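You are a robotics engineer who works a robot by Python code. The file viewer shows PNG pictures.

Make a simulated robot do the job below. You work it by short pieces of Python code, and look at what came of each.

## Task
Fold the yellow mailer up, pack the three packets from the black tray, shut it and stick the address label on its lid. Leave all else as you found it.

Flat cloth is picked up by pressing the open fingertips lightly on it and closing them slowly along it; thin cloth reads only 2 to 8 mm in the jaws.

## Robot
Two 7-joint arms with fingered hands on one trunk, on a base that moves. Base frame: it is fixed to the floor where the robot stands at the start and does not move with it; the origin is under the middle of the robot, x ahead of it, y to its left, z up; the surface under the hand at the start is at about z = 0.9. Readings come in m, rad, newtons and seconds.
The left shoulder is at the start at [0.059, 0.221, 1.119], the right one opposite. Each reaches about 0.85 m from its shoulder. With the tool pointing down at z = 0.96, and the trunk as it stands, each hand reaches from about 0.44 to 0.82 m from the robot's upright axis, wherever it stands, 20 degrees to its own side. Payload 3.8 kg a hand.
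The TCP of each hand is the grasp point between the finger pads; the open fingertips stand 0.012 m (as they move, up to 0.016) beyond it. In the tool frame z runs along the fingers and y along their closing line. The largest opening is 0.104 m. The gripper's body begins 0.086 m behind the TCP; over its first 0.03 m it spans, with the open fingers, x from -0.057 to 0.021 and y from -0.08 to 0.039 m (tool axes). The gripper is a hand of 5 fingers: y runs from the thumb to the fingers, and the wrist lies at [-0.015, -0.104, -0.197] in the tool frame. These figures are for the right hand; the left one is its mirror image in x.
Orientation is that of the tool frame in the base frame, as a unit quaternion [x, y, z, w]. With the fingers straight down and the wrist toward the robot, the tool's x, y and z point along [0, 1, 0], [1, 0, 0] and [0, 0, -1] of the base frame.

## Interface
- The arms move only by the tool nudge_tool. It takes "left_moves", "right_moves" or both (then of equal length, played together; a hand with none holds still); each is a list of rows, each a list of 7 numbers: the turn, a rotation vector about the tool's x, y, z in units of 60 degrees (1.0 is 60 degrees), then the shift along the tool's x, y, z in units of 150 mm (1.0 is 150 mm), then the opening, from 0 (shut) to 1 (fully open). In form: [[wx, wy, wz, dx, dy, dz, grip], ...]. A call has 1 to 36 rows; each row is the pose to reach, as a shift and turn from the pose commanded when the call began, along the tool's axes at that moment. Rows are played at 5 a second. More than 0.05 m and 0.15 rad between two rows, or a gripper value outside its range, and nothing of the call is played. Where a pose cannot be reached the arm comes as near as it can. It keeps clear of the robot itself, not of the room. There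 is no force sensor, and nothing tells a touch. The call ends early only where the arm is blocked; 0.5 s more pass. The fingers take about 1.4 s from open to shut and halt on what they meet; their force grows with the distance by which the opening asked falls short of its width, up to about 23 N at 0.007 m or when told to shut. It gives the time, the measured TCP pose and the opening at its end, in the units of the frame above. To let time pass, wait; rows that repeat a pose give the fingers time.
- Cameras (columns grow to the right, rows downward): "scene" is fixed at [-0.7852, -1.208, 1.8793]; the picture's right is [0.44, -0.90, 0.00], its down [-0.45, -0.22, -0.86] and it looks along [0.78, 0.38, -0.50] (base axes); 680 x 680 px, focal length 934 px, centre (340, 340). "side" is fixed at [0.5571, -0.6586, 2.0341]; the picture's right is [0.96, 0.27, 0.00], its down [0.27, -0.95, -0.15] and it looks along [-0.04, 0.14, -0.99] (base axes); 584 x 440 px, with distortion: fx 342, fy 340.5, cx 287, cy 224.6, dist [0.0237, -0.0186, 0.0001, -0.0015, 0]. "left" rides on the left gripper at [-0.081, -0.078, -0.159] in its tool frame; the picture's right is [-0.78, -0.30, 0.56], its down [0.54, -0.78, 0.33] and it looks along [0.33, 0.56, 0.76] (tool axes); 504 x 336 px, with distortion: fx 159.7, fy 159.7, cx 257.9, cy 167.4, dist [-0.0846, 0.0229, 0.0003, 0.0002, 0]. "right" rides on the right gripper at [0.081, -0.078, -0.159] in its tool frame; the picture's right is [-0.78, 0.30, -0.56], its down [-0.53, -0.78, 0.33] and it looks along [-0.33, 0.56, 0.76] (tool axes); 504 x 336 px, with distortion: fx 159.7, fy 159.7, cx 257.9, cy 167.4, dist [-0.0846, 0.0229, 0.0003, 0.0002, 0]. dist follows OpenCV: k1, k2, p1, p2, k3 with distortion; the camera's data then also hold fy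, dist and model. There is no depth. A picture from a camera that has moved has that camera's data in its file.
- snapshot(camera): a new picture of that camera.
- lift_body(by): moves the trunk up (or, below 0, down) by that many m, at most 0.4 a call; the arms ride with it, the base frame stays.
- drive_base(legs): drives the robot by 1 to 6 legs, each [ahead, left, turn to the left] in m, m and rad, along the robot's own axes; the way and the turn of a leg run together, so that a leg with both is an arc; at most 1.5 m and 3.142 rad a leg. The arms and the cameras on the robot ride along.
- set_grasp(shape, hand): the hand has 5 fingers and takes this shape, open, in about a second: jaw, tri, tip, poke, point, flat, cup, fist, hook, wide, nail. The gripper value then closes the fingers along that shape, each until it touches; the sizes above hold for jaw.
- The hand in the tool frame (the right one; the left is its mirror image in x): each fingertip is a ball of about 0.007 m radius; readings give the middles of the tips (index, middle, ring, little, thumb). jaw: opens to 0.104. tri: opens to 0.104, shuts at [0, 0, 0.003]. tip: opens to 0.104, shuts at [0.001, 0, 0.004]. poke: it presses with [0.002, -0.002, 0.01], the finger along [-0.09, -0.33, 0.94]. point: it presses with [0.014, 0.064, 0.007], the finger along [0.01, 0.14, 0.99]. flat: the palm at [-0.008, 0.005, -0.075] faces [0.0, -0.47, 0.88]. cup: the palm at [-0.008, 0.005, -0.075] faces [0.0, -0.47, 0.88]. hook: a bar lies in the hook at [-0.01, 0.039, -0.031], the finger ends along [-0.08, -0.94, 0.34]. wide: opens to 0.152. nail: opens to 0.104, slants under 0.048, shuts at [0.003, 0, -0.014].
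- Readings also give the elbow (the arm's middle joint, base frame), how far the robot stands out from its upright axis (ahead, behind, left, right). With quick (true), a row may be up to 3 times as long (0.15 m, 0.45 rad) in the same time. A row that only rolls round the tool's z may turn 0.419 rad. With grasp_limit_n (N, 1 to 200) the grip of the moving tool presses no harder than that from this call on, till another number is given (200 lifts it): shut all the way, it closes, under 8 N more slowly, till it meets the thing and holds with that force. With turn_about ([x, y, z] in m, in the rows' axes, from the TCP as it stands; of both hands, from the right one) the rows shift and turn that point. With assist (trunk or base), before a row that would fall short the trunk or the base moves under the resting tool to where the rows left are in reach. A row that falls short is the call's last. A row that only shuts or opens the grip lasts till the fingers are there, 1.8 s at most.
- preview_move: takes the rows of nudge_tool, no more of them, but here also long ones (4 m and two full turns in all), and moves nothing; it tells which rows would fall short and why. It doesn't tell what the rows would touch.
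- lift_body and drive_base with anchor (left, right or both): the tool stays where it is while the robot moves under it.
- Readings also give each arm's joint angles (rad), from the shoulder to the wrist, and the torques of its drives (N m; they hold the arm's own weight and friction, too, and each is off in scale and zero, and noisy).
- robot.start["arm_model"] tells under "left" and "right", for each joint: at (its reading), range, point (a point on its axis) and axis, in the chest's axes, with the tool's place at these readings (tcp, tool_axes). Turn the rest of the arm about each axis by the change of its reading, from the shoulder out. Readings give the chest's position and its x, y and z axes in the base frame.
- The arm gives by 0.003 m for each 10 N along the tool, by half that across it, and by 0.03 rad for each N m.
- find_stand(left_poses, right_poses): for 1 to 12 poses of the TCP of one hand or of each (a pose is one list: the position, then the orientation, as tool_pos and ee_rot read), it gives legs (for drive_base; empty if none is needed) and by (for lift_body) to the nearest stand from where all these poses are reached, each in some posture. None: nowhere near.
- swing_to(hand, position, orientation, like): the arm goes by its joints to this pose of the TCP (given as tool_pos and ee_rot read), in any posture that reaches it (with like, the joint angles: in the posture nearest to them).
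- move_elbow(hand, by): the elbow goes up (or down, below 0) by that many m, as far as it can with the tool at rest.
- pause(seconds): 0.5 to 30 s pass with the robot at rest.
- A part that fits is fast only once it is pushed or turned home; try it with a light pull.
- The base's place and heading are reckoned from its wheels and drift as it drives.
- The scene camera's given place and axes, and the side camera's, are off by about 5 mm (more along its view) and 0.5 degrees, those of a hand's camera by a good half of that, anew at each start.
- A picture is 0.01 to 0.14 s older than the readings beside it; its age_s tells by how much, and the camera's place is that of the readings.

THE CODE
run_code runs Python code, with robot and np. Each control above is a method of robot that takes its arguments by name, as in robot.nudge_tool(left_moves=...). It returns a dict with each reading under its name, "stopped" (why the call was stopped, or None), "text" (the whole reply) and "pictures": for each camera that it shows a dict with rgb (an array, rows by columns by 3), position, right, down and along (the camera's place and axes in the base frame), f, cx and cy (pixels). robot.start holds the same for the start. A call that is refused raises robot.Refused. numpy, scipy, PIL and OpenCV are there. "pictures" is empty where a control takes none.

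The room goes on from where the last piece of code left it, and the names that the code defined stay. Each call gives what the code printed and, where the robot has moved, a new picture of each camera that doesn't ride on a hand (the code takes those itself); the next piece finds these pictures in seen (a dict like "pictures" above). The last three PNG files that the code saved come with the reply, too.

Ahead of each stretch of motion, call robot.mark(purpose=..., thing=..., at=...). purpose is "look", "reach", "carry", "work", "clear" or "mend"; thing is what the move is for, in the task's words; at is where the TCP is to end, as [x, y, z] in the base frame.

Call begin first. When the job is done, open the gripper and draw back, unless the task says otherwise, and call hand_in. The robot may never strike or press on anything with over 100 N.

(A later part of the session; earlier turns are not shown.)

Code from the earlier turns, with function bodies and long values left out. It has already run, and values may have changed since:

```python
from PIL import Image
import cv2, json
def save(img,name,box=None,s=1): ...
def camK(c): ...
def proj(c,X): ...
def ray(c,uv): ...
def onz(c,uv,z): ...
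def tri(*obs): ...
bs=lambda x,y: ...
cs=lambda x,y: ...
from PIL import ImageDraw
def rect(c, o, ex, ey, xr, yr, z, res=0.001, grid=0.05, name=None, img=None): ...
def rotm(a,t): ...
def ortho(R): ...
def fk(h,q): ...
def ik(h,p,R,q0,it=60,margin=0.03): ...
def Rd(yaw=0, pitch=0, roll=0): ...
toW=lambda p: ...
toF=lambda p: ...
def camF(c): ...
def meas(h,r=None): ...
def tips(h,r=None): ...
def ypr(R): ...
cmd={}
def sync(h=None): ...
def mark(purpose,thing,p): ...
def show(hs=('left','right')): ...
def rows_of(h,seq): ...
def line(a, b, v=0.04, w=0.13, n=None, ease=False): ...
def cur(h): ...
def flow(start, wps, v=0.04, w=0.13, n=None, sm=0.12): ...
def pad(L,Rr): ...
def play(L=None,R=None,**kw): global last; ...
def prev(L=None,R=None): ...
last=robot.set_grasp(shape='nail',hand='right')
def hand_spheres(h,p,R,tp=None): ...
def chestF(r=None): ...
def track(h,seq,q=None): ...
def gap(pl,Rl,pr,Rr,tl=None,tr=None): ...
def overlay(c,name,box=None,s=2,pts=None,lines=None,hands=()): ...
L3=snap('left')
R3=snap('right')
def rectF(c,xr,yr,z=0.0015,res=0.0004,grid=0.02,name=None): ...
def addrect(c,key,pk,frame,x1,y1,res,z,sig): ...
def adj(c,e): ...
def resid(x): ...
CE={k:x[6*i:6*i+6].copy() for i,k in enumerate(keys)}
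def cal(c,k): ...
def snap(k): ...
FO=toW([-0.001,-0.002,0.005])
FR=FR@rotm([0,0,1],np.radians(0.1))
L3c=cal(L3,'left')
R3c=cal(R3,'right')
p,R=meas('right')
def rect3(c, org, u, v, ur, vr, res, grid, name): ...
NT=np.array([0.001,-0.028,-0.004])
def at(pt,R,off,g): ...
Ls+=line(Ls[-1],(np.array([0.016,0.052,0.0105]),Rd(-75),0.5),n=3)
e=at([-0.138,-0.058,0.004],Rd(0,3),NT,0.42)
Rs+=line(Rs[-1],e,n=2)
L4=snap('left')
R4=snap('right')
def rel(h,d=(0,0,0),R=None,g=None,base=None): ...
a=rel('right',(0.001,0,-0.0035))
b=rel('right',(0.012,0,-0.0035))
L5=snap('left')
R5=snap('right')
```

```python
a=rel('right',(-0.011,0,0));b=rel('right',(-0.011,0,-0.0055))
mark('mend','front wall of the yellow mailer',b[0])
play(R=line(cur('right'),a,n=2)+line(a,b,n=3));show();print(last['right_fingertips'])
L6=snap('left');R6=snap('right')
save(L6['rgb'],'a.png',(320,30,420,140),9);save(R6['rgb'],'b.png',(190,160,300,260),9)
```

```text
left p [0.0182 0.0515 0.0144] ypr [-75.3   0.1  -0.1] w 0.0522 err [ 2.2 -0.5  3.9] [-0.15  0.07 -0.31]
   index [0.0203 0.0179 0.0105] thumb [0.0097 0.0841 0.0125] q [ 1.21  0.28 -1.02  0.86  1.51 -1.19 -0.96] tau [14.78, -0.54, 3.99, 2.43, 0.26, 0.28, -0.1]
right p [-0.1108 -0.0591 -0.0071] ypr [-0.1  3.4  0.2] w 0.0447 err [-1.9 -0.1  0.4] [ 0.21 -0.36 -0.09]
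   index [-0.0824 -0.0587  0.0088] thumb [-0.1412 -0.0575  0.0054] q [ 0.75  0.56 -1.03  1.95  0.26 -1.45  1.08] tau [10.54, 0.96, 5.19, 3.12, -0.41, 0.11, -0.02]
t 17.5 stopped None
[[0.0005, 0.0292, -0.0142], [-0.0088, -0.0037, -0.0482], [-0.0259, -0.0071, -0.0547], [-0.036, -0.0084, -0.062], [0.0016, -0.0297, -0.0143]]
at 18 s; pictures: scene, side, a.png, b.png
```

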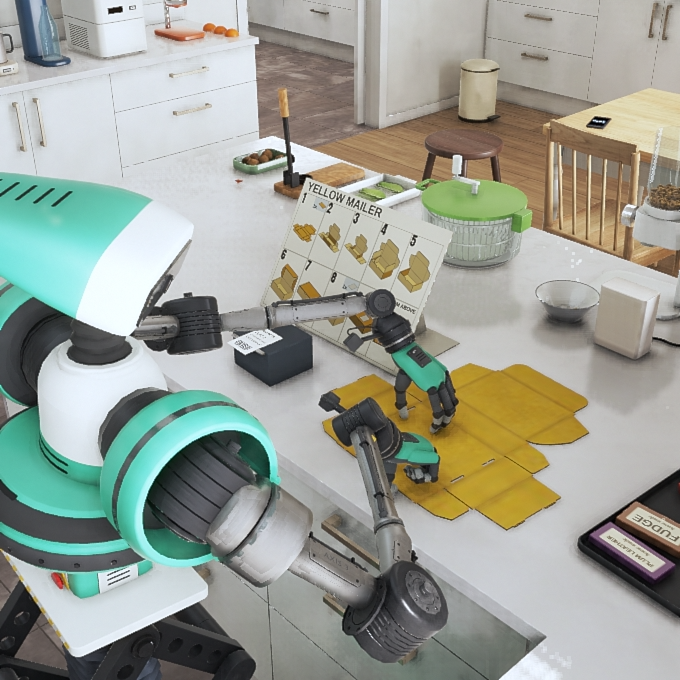

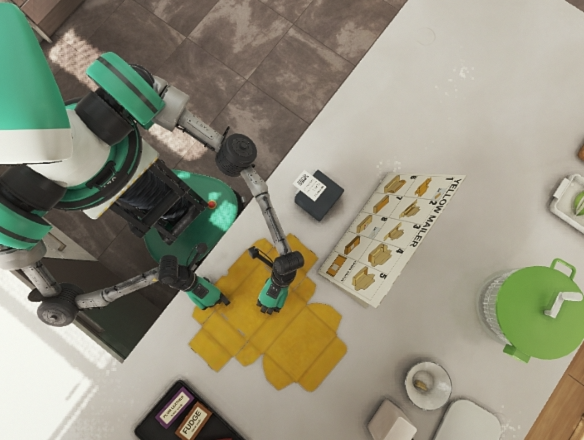

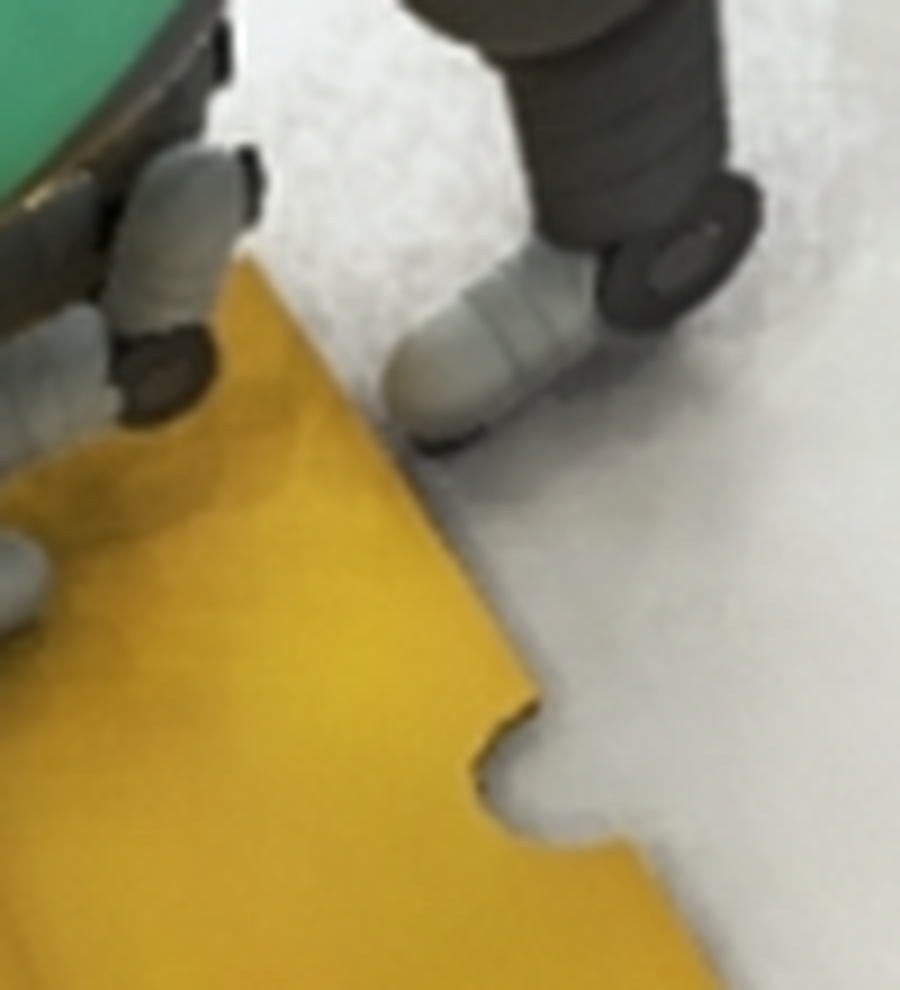

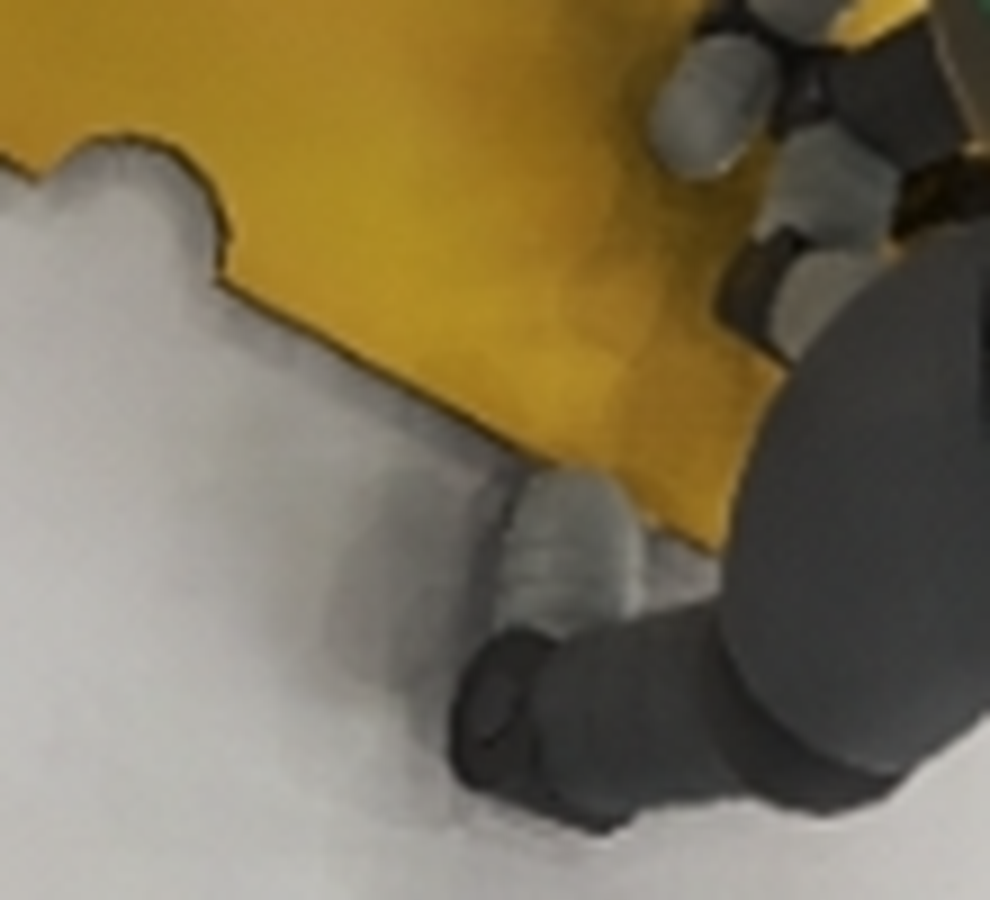

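```python
b=rel('right',(0.011,0,0))
mark('work','front wall of the yellow mailer',b[0])
play(R=line(cur('right'),b,n=5));show();print(last['right_fingertips'])
L7=snap('left');R7=snap('right')
save(L7['rgb'],'a.png',(320,30,420,140),9);save(R7['rgb'],'b.png',(190,160,300,260),9)
```

```text
left p [0.0179 0.0515 0.0144] ypr [-75.2   0.1   0.1] w 0.0517 err [ 1.9 -0.5  3.9] [-0.07 -0.15 -0.19]
   index [0.02   0.018  0.0104] thumb [0.0109 0.0834 0.0107] q [ 1.21  0.28 -1.02  0.86  1.5  -1.19 -0.96] tau [15.32, -0.24, 3.67, 3.01, 0.36, 0.1, 0.01]
right p [-0.1019 -0.0606 -0.0046] ypr [0.2 3.4 0. ] w 0.0442 err [-4.  -1.6  2.9] [ 0.04 -0.4   0.22]
   index [-0.0736 -0.06    0.0113] thumb [-0.1335 -0.0606  0.0084] q [ 0.76  0.55 -1.03  1.92  0.27 -1.44  1.06] tau [12.36, 0.2, 5.98, 2.18, -0.81, 0.52, 0.02]
t 19.0 stopped None
[[0.0005, 0.0292, -0.0142], [-0.0088, -0.0037, -0.0482], [-0.0259, -0.0071, -0.0547], [-0.036, -0.0084, -0.062], [0.0001, -0.0308, -0.0149]]
at 19 s; pictures: scene, side, a.png, b.png
```

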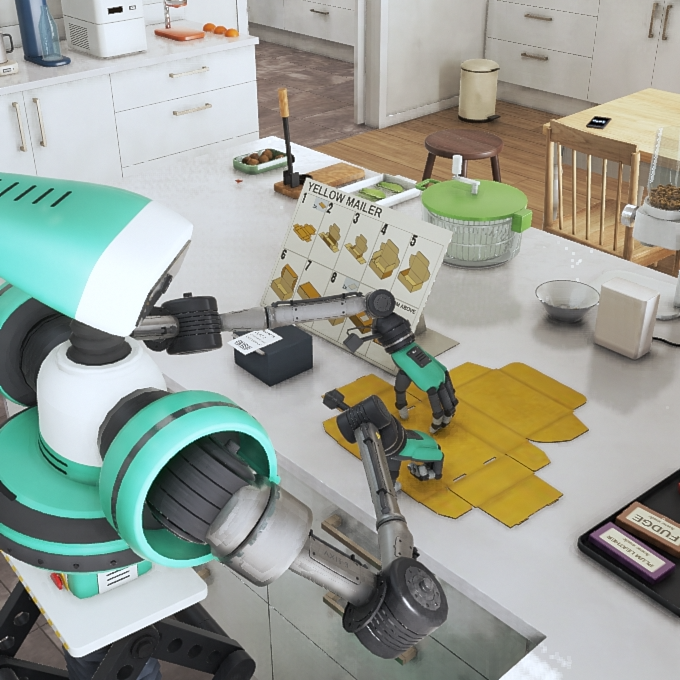

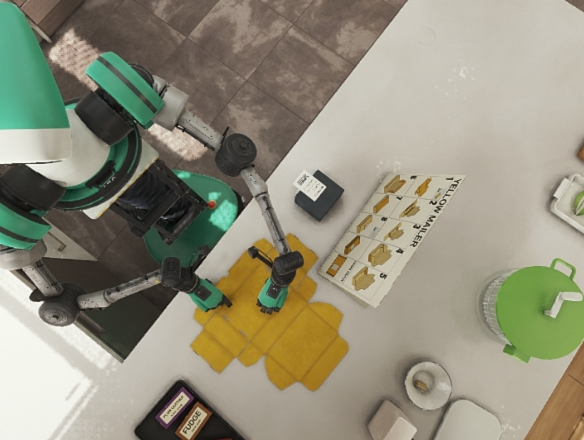

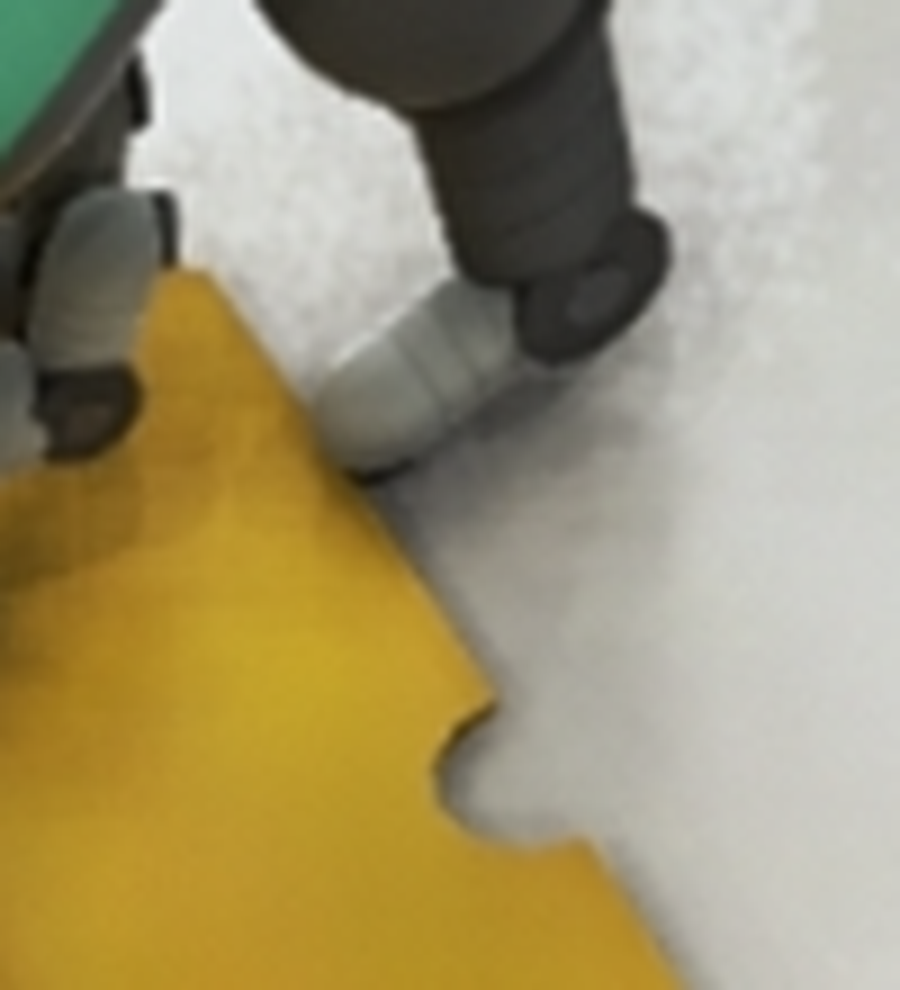

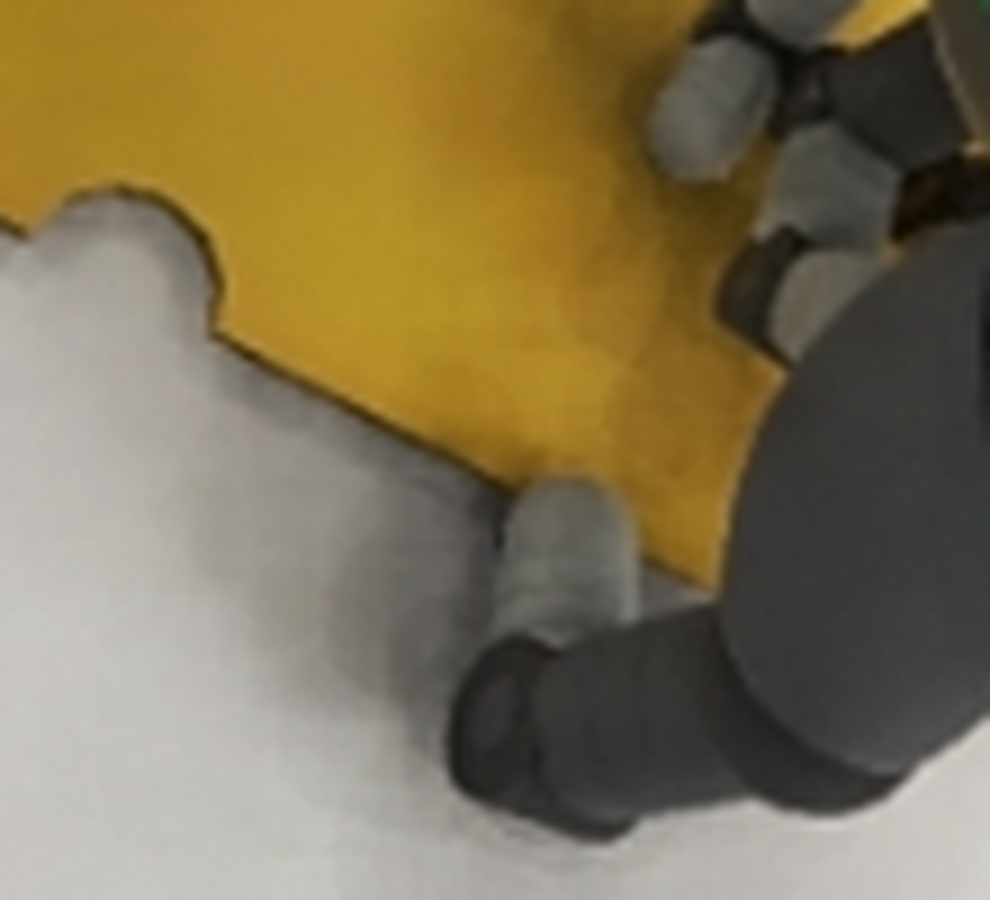

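```python
b0=cur('right');Rw=0.0635
Rs=[rel('right',(0.0003,0,0.003),base=b0)]+[rel('right',(Rw*(1-np.cos(a))+0.001,0,0.003+Rw*np.sin(a)),base=b0) for a in np.radians([3,7,12,17,22,26])]
mark('work','front wall of the yellow mailer',Rs[-1][0])
play(R=Rs);show();print(last['right_fingertips'])
L8=snap('left');R8=snap('right')
save(L8['rgb'],'a.png',(260,0,480,250),4.5);save(R8['rgb'],'b.png',(140,110,310,280),6)
```

```text
left p [0.0189 0.051  0.0146] ypr [-75.2   0.2   0.1] w 0.0517 err [ 2.9 -1.   4.1] [-0.17 -0.19 -0.19]
   index [0.0211 0.0175 0.0107] thumb [0.0093 0.0838 0.0112] q [ 1.2   0.28 -1.02  0.86  1.5  -1.18 -0.96] tau [14.19, -0.6, 3.57, 3.03, 0.26, 0.08, -0.04]
right p [-0.0937 -0.0608  0.022 ] ypr [-0.1  3.1 -0.2] w 0.0429 err [-3.3 -1.8 -1.3] [-0.18 -0.12 -0.1 ]
   index [-0.0653 -0.0603  0.0378] thumb [-0.1244 -0.059   0.0353] q [ 0.81  0.53 -0.99  1.92  0.32 -1.5   1.02] tau [12.86, -0.09, 6.26, 4.02, -0.75, 0.44, 0.07]
t 21.0 stopped None
[[0.0005, 0.0292, -0.0142], [-0.0088, -0.0038, -0.0471], [-0.0259, -0.0071, -0.0547], [-0.036, -0.0084, -0.062], [0.0017, -0.0299, -0.015]]
at 21 s; pictures: scene, side, a.png, b.png
```

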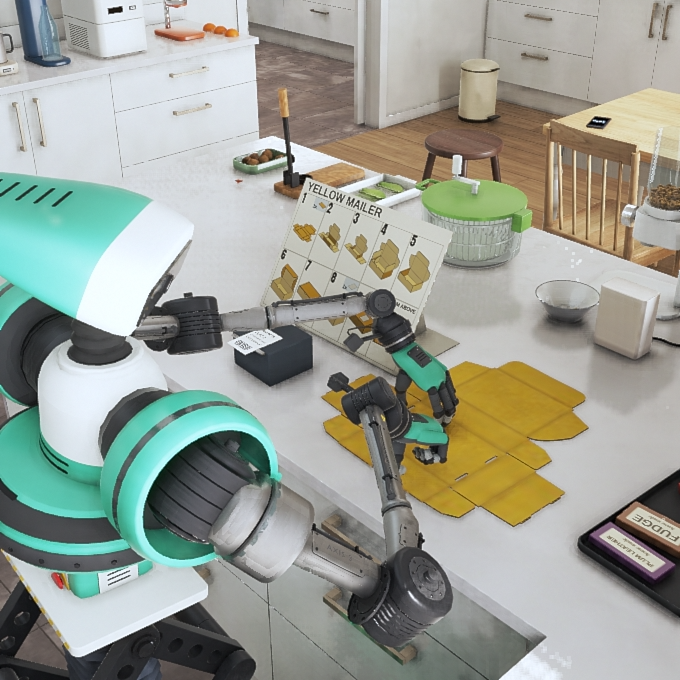

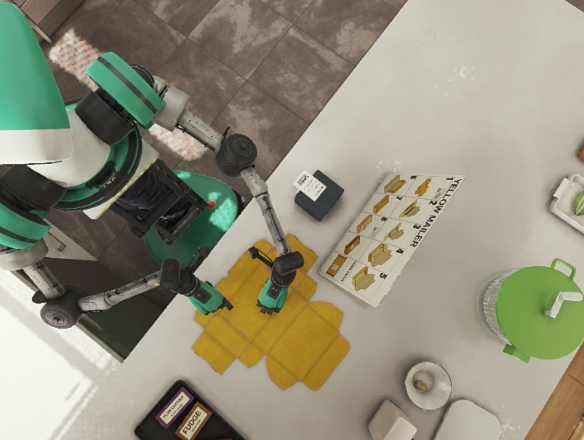

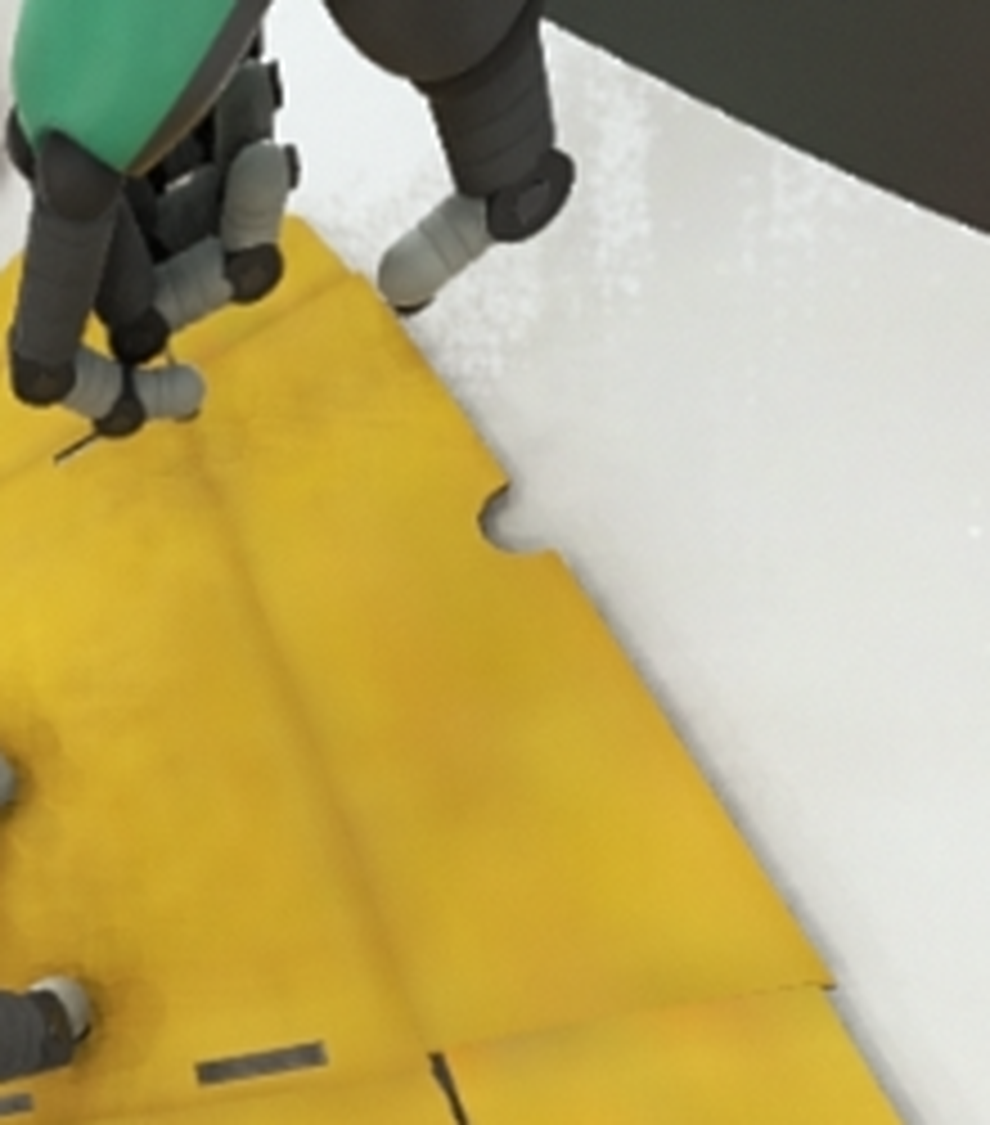

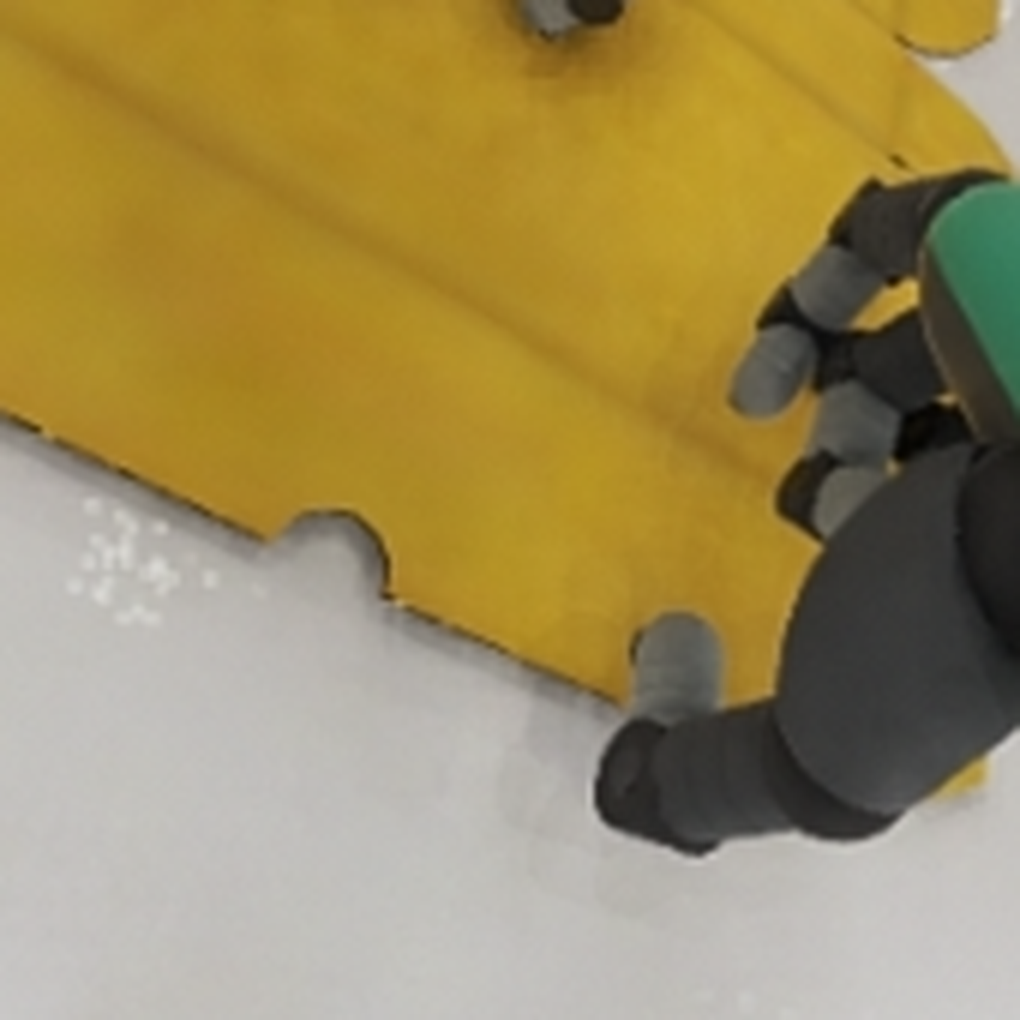

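```python
rectF(L8,(-0.16,0.16),(-0.26,0.26),z=0.001,name='a.png');rectF(R8,(-0.16,0.16),(-0.26,0.26),z=0.001,name='b.png')
save(R8['rgb'],'c.png',(0,0,260,220),5)
```

```text
at 21 s; pictures: a.png, b.png, c.png
```

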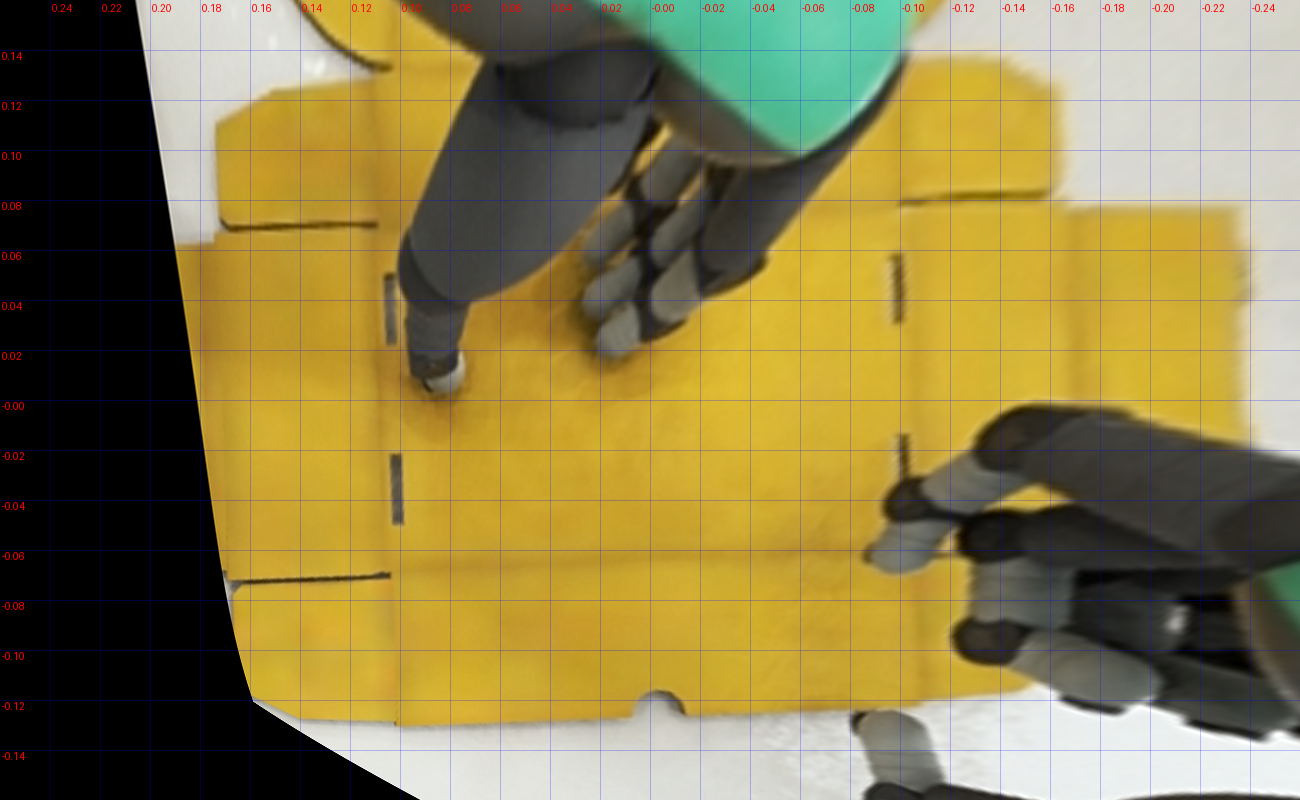

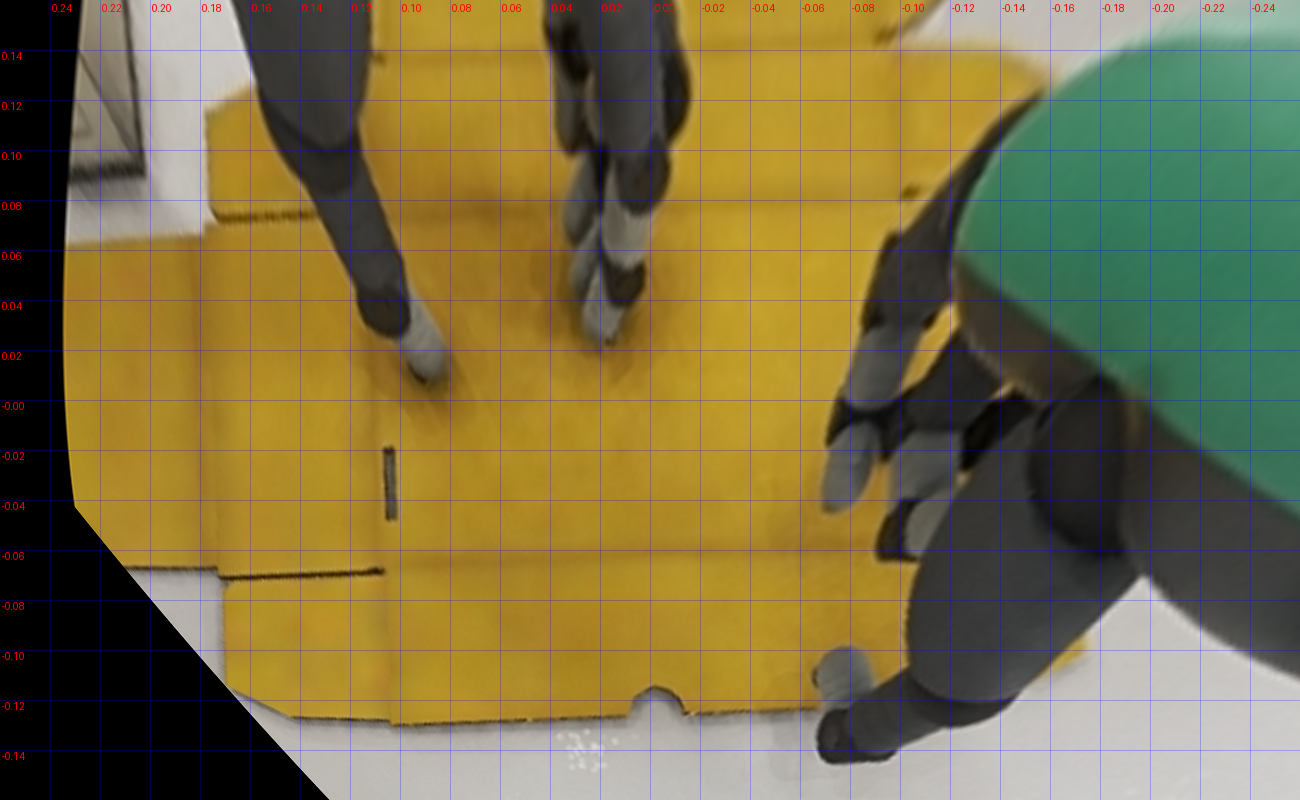

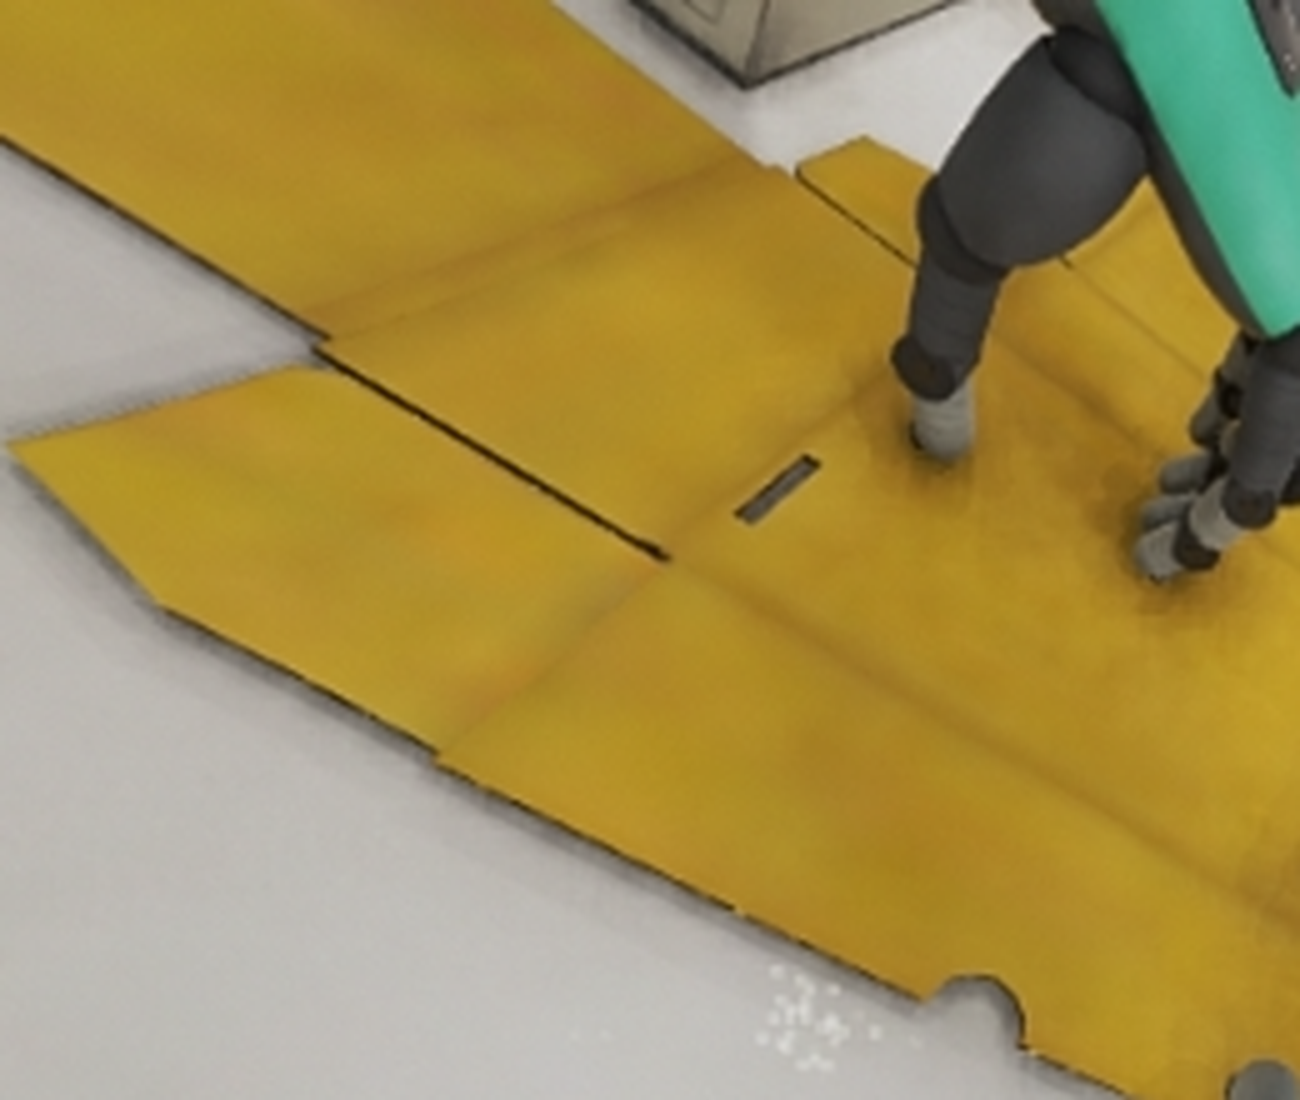

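```python
RL=Rd(-80,1.2)
Lh=(np.array([0.022,0.012,0.006]),RL,1.0)
Ls=flow(cur('left'),[rel('left',(0,-0.005,0.018),g=0.7),(Lh[0]+[0,0,0.024],RL,1.0)],v=0.02,w=0.05);Ls+=line(Ls[-1],Lh,n=4)
e=(np.array([-0.1025,-0.042,-0.0075]),Rd(2.3,3),0.42)
Rs=line(cur('right'),(e[0]+[-0.003,0,0.02],e[1],e[2]),n=4);Rs+=line(Rs[-1],e,n=4)
Rs=Rs[:4]+[Rs[3]]*max(0,len(Ls)-8)+Rs[4:]
Rs=flow(cur('right'),[(e[0]+[-0.003,0,0.015],e[1],e[2]),e],n=len(Ls))
print(len(Ls),[gap(a[0],a[1],b[0],b[1],tl=robot.start['left_fingertips']) for a,b in zip(Ls,Rs)][-3:]);prev(Ls,Rs)
mark('mend','front wall of the yellow mailer',e[0])
play(Ls,Rs);show()
L9=snap('left');R9=snap('right')
save(L9['rgb'],'a.png',(230,0,480,280),4);save(R9['rgb'],'b.png',(100,20,330,280),4.5)
```

```text
8 [(0.0557, (13, 13)), (0.0545, (13, 13)), (0.0535, (13, 13))]
every row is in reach
left fingertips at the last pose, as now bent (base frame): [[0.486, -0.795, 0.904], [0.502, -0.8, 0.904], [0.517, -0.806, 0.908], [0.531, -0.812, 0.92], [0.51, -0.733, 0.903]]
right fingertips at the last pose, as now bent (base frame): [[0.389, -0.768, 0.908], [0.353, -0.763, 0.939], [0.343, -0.776, 0.947], [0.338, -0.786, 0.954], [0.335, -0.744, 0.906]]
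left p [0.0231 0.011  0.0118] ypr [-80.3   1.7   0.1] w 0.0977 err [ 1.1 -1.   5.8] [-0.49 -0.22 -0.28]
   index [ 0.027  -0.0485  0.011 ] thumb [0.0139 0.0703 0.0084] q [ 1.25  0.11 -0.99  0.62  1.53 -1.2  -1.13] tau [11.9, -0.95, 2.12, 3.04, -0.16, -0.03, 0.0]
right p [-0.1047 -0.0435 -0.0062] ypr [ 2.2  3.3 -0.2] w 0.0435 err [-2.2 -1.5  1.3] [-0.2  -0.29 -0.08]
   index [-0.0763 -0.0409  0.009 ] thumb [-0.1354 -0.0429  0.0071] q [ 0.78  0.52 -1.06  1.9   0.26 -1.43  1.05] tau [10.48, 0.35, 4.87, 3.16, -0.25, 0.06, 0.03]
t 23.1 stopped None
at 23 s; pictures: scene, side, a.png, b.png
```

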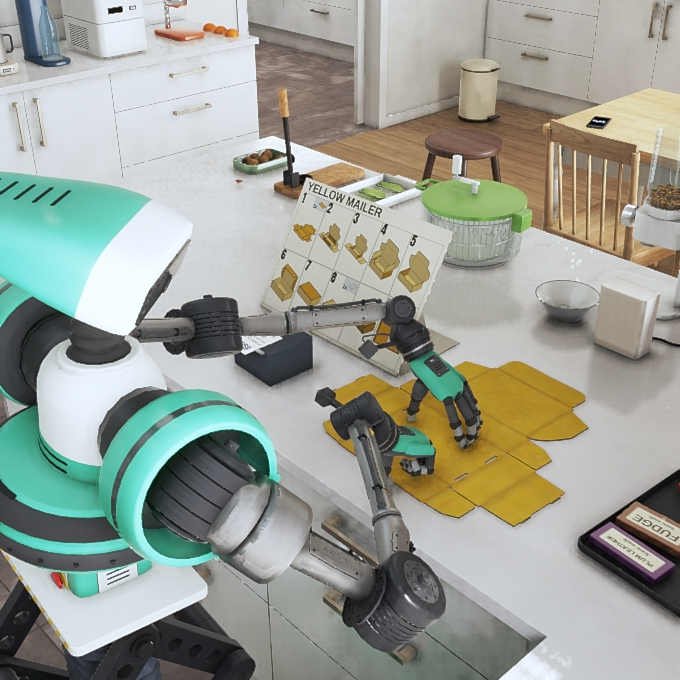

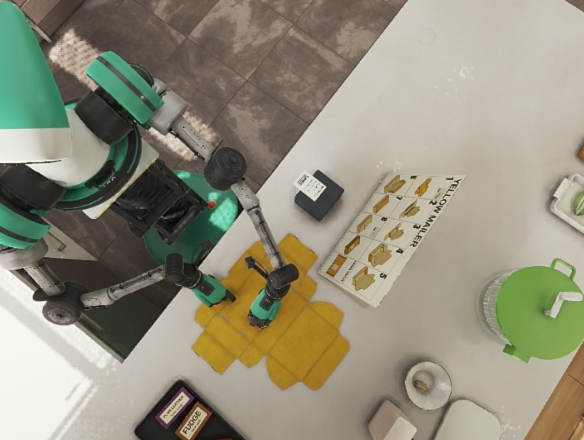

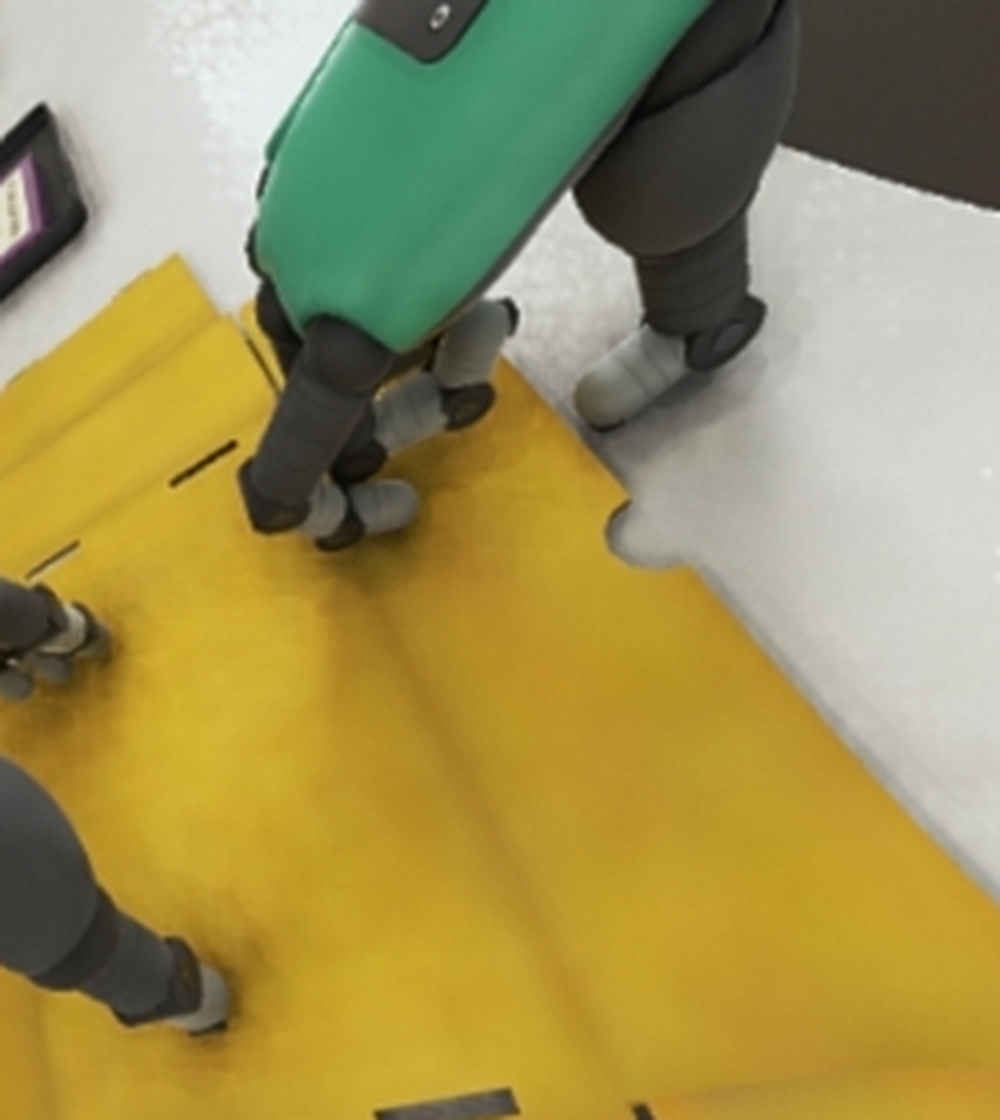

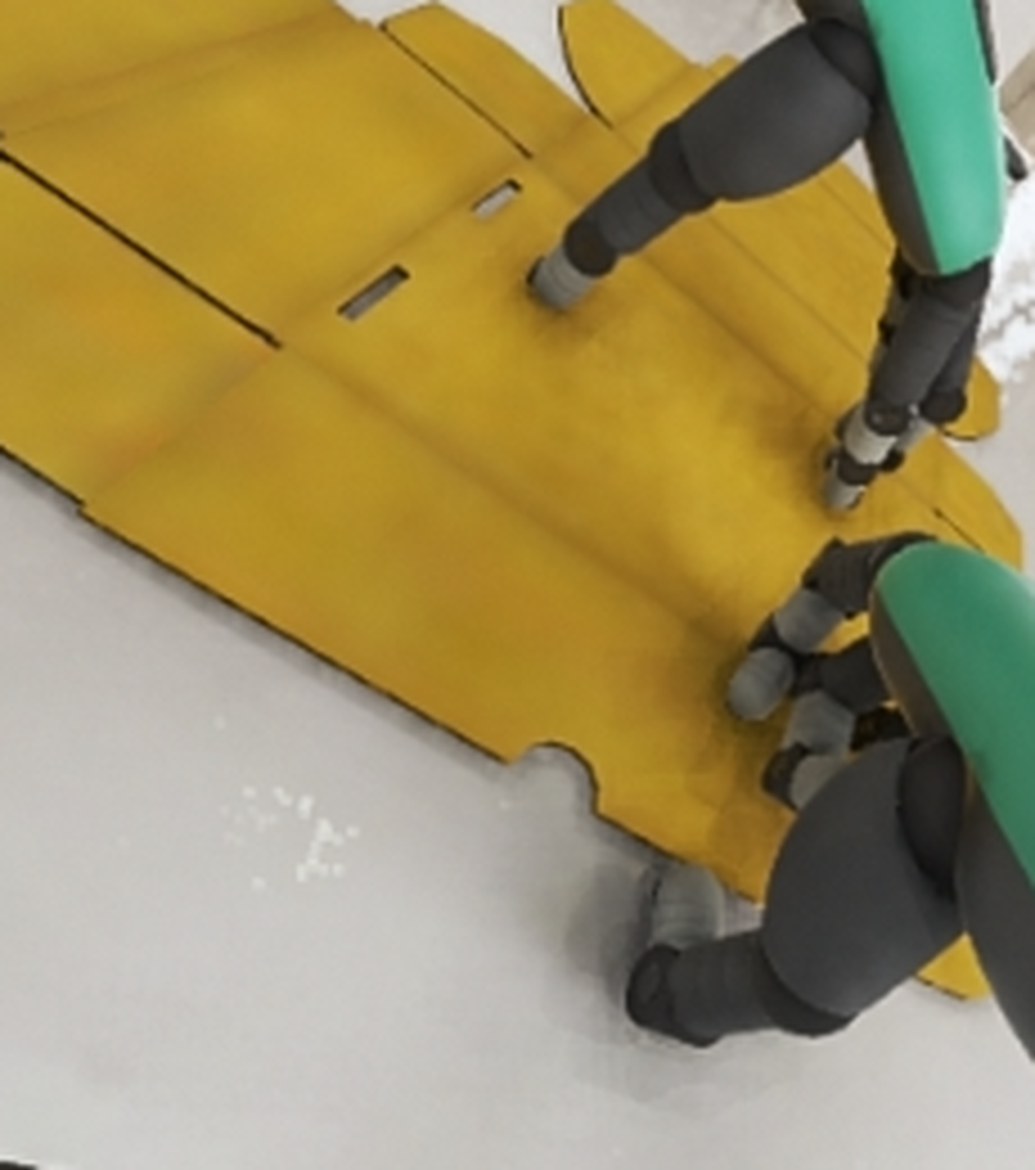

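```python
p0=cmd['right'][0]+cmd['right'][1]@NT
Rr=Rd(2.3,5)
Rs=[at(p0+[d,0,z],Rr,NT,0.42) for d,z in[(0.002,0),(0.005,0),(0.008,0),(0.0105,0),(0.0115,0.001)]]
mark('work','front wall of the yellow mailer',Rs[-1][0])
play(R=Rs);show();print(last['right_fingertips'])
L10=snap('left')
Rs=[at(p0+[d,0,z],Rr,NT,0.42) for d,z in[(0.0115,0.003),(0.0115,0.006),(0.012,0.009),(0.0125,0.012)]]
play(R=Rs);show();print(last['right_fingertips'])
L11=snap('left');R11=snap('right')
save(L10['rgb'],'a.png',(330,60,430,170),9);save(L11['rgb'],'b.png',(330,60,430,170),9);save(R11['rgb'],'c.png',(100,20,330,280),4.5)
```

```text
left p [0.0228 0.012  0.0116] ypr [-80.4   1.3   0.3] w 0.0951 err [0.8 0.  5.6] [-0.09 -0.33 -0.39]
   index [ 0.0266 -0.0475  0.0104] thumb [0.0131 0.0691 0.0092] q [ 1.25  0.11 -1.    0.61  1.52 -1.2  -1.13] tau [12.45, -1.79, 1.9, 2.43, 0.2, -0.32, -0.03]
right p [-0.0966 -0.0435 -0.0044] ypr [2.5 5.  0.2] w 0.0445 err [-5.7 -1.5  1.1] [ 0.15 -0.01  0.18]
   index [-0.0697 -0.0409  0.0112] thumb [-0.1298 -0.0433  0.0071] q [ 0.78  0.52 -1.05  1.89  0.24 -1.4   1.05] tau [12.74, 1.12, 6.79, 1.95, -1.6, 1.05, 0.15]
t 24.7 stopped None
[[0.0015, 0.0283, -0.0132], [-0.0088, -0.0038, -0.0471], [-0.0259, -0.0071, -0.0547], [-0.036, -0.0084, -0.062], [0.0017, -0.032, -0.0144]]
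left p [0.0229 0.0112 0.0115] ypr [-80.4   1.4   0.2] w 0.0946 err [ 0.9 -0.8  5.5] [-0.12 -0.23 -0.39]
   index [ 0.0267 -0.0484  0.0103] thumb [0.0114 0.0668 0.0094] q [ 1.26  0.11 -1.    0.62  1.52 -1.2  -1.12] tau [12.66, -0.6, 1.25, 2.81, -0.2, -0.13, -0.04]
right p [-0.091  -0.0434  0.0037] ypr [ 2.3  5.3 -0. ] w 0.0437 err [-1.1 -1.4 -1.8] [-0.01 -0.31 -0.02]
   index [-0.0641 -0.0408  0.0195] thumb [-0.119  -0.0436  0.0168] q [ 0.79  0.51 -1.04  1.89  0.25 -1.42  1.04] tau [13.2, -0.68, 6.43, 3.76, -0.66, 0.39, 0.0]
t 26.1 stopped None
[[0.0015, 0.0283, -0.0132], [-0.0088, -0.0038, -0.0471], [-0.0259, -0.0071, -0.0547], [-0.036, -0.0084, -0.062], [0.0009, -0.0267, -0.0156]]
at 26 s; pictures: scene, side, a.png, b.png, c.png
```

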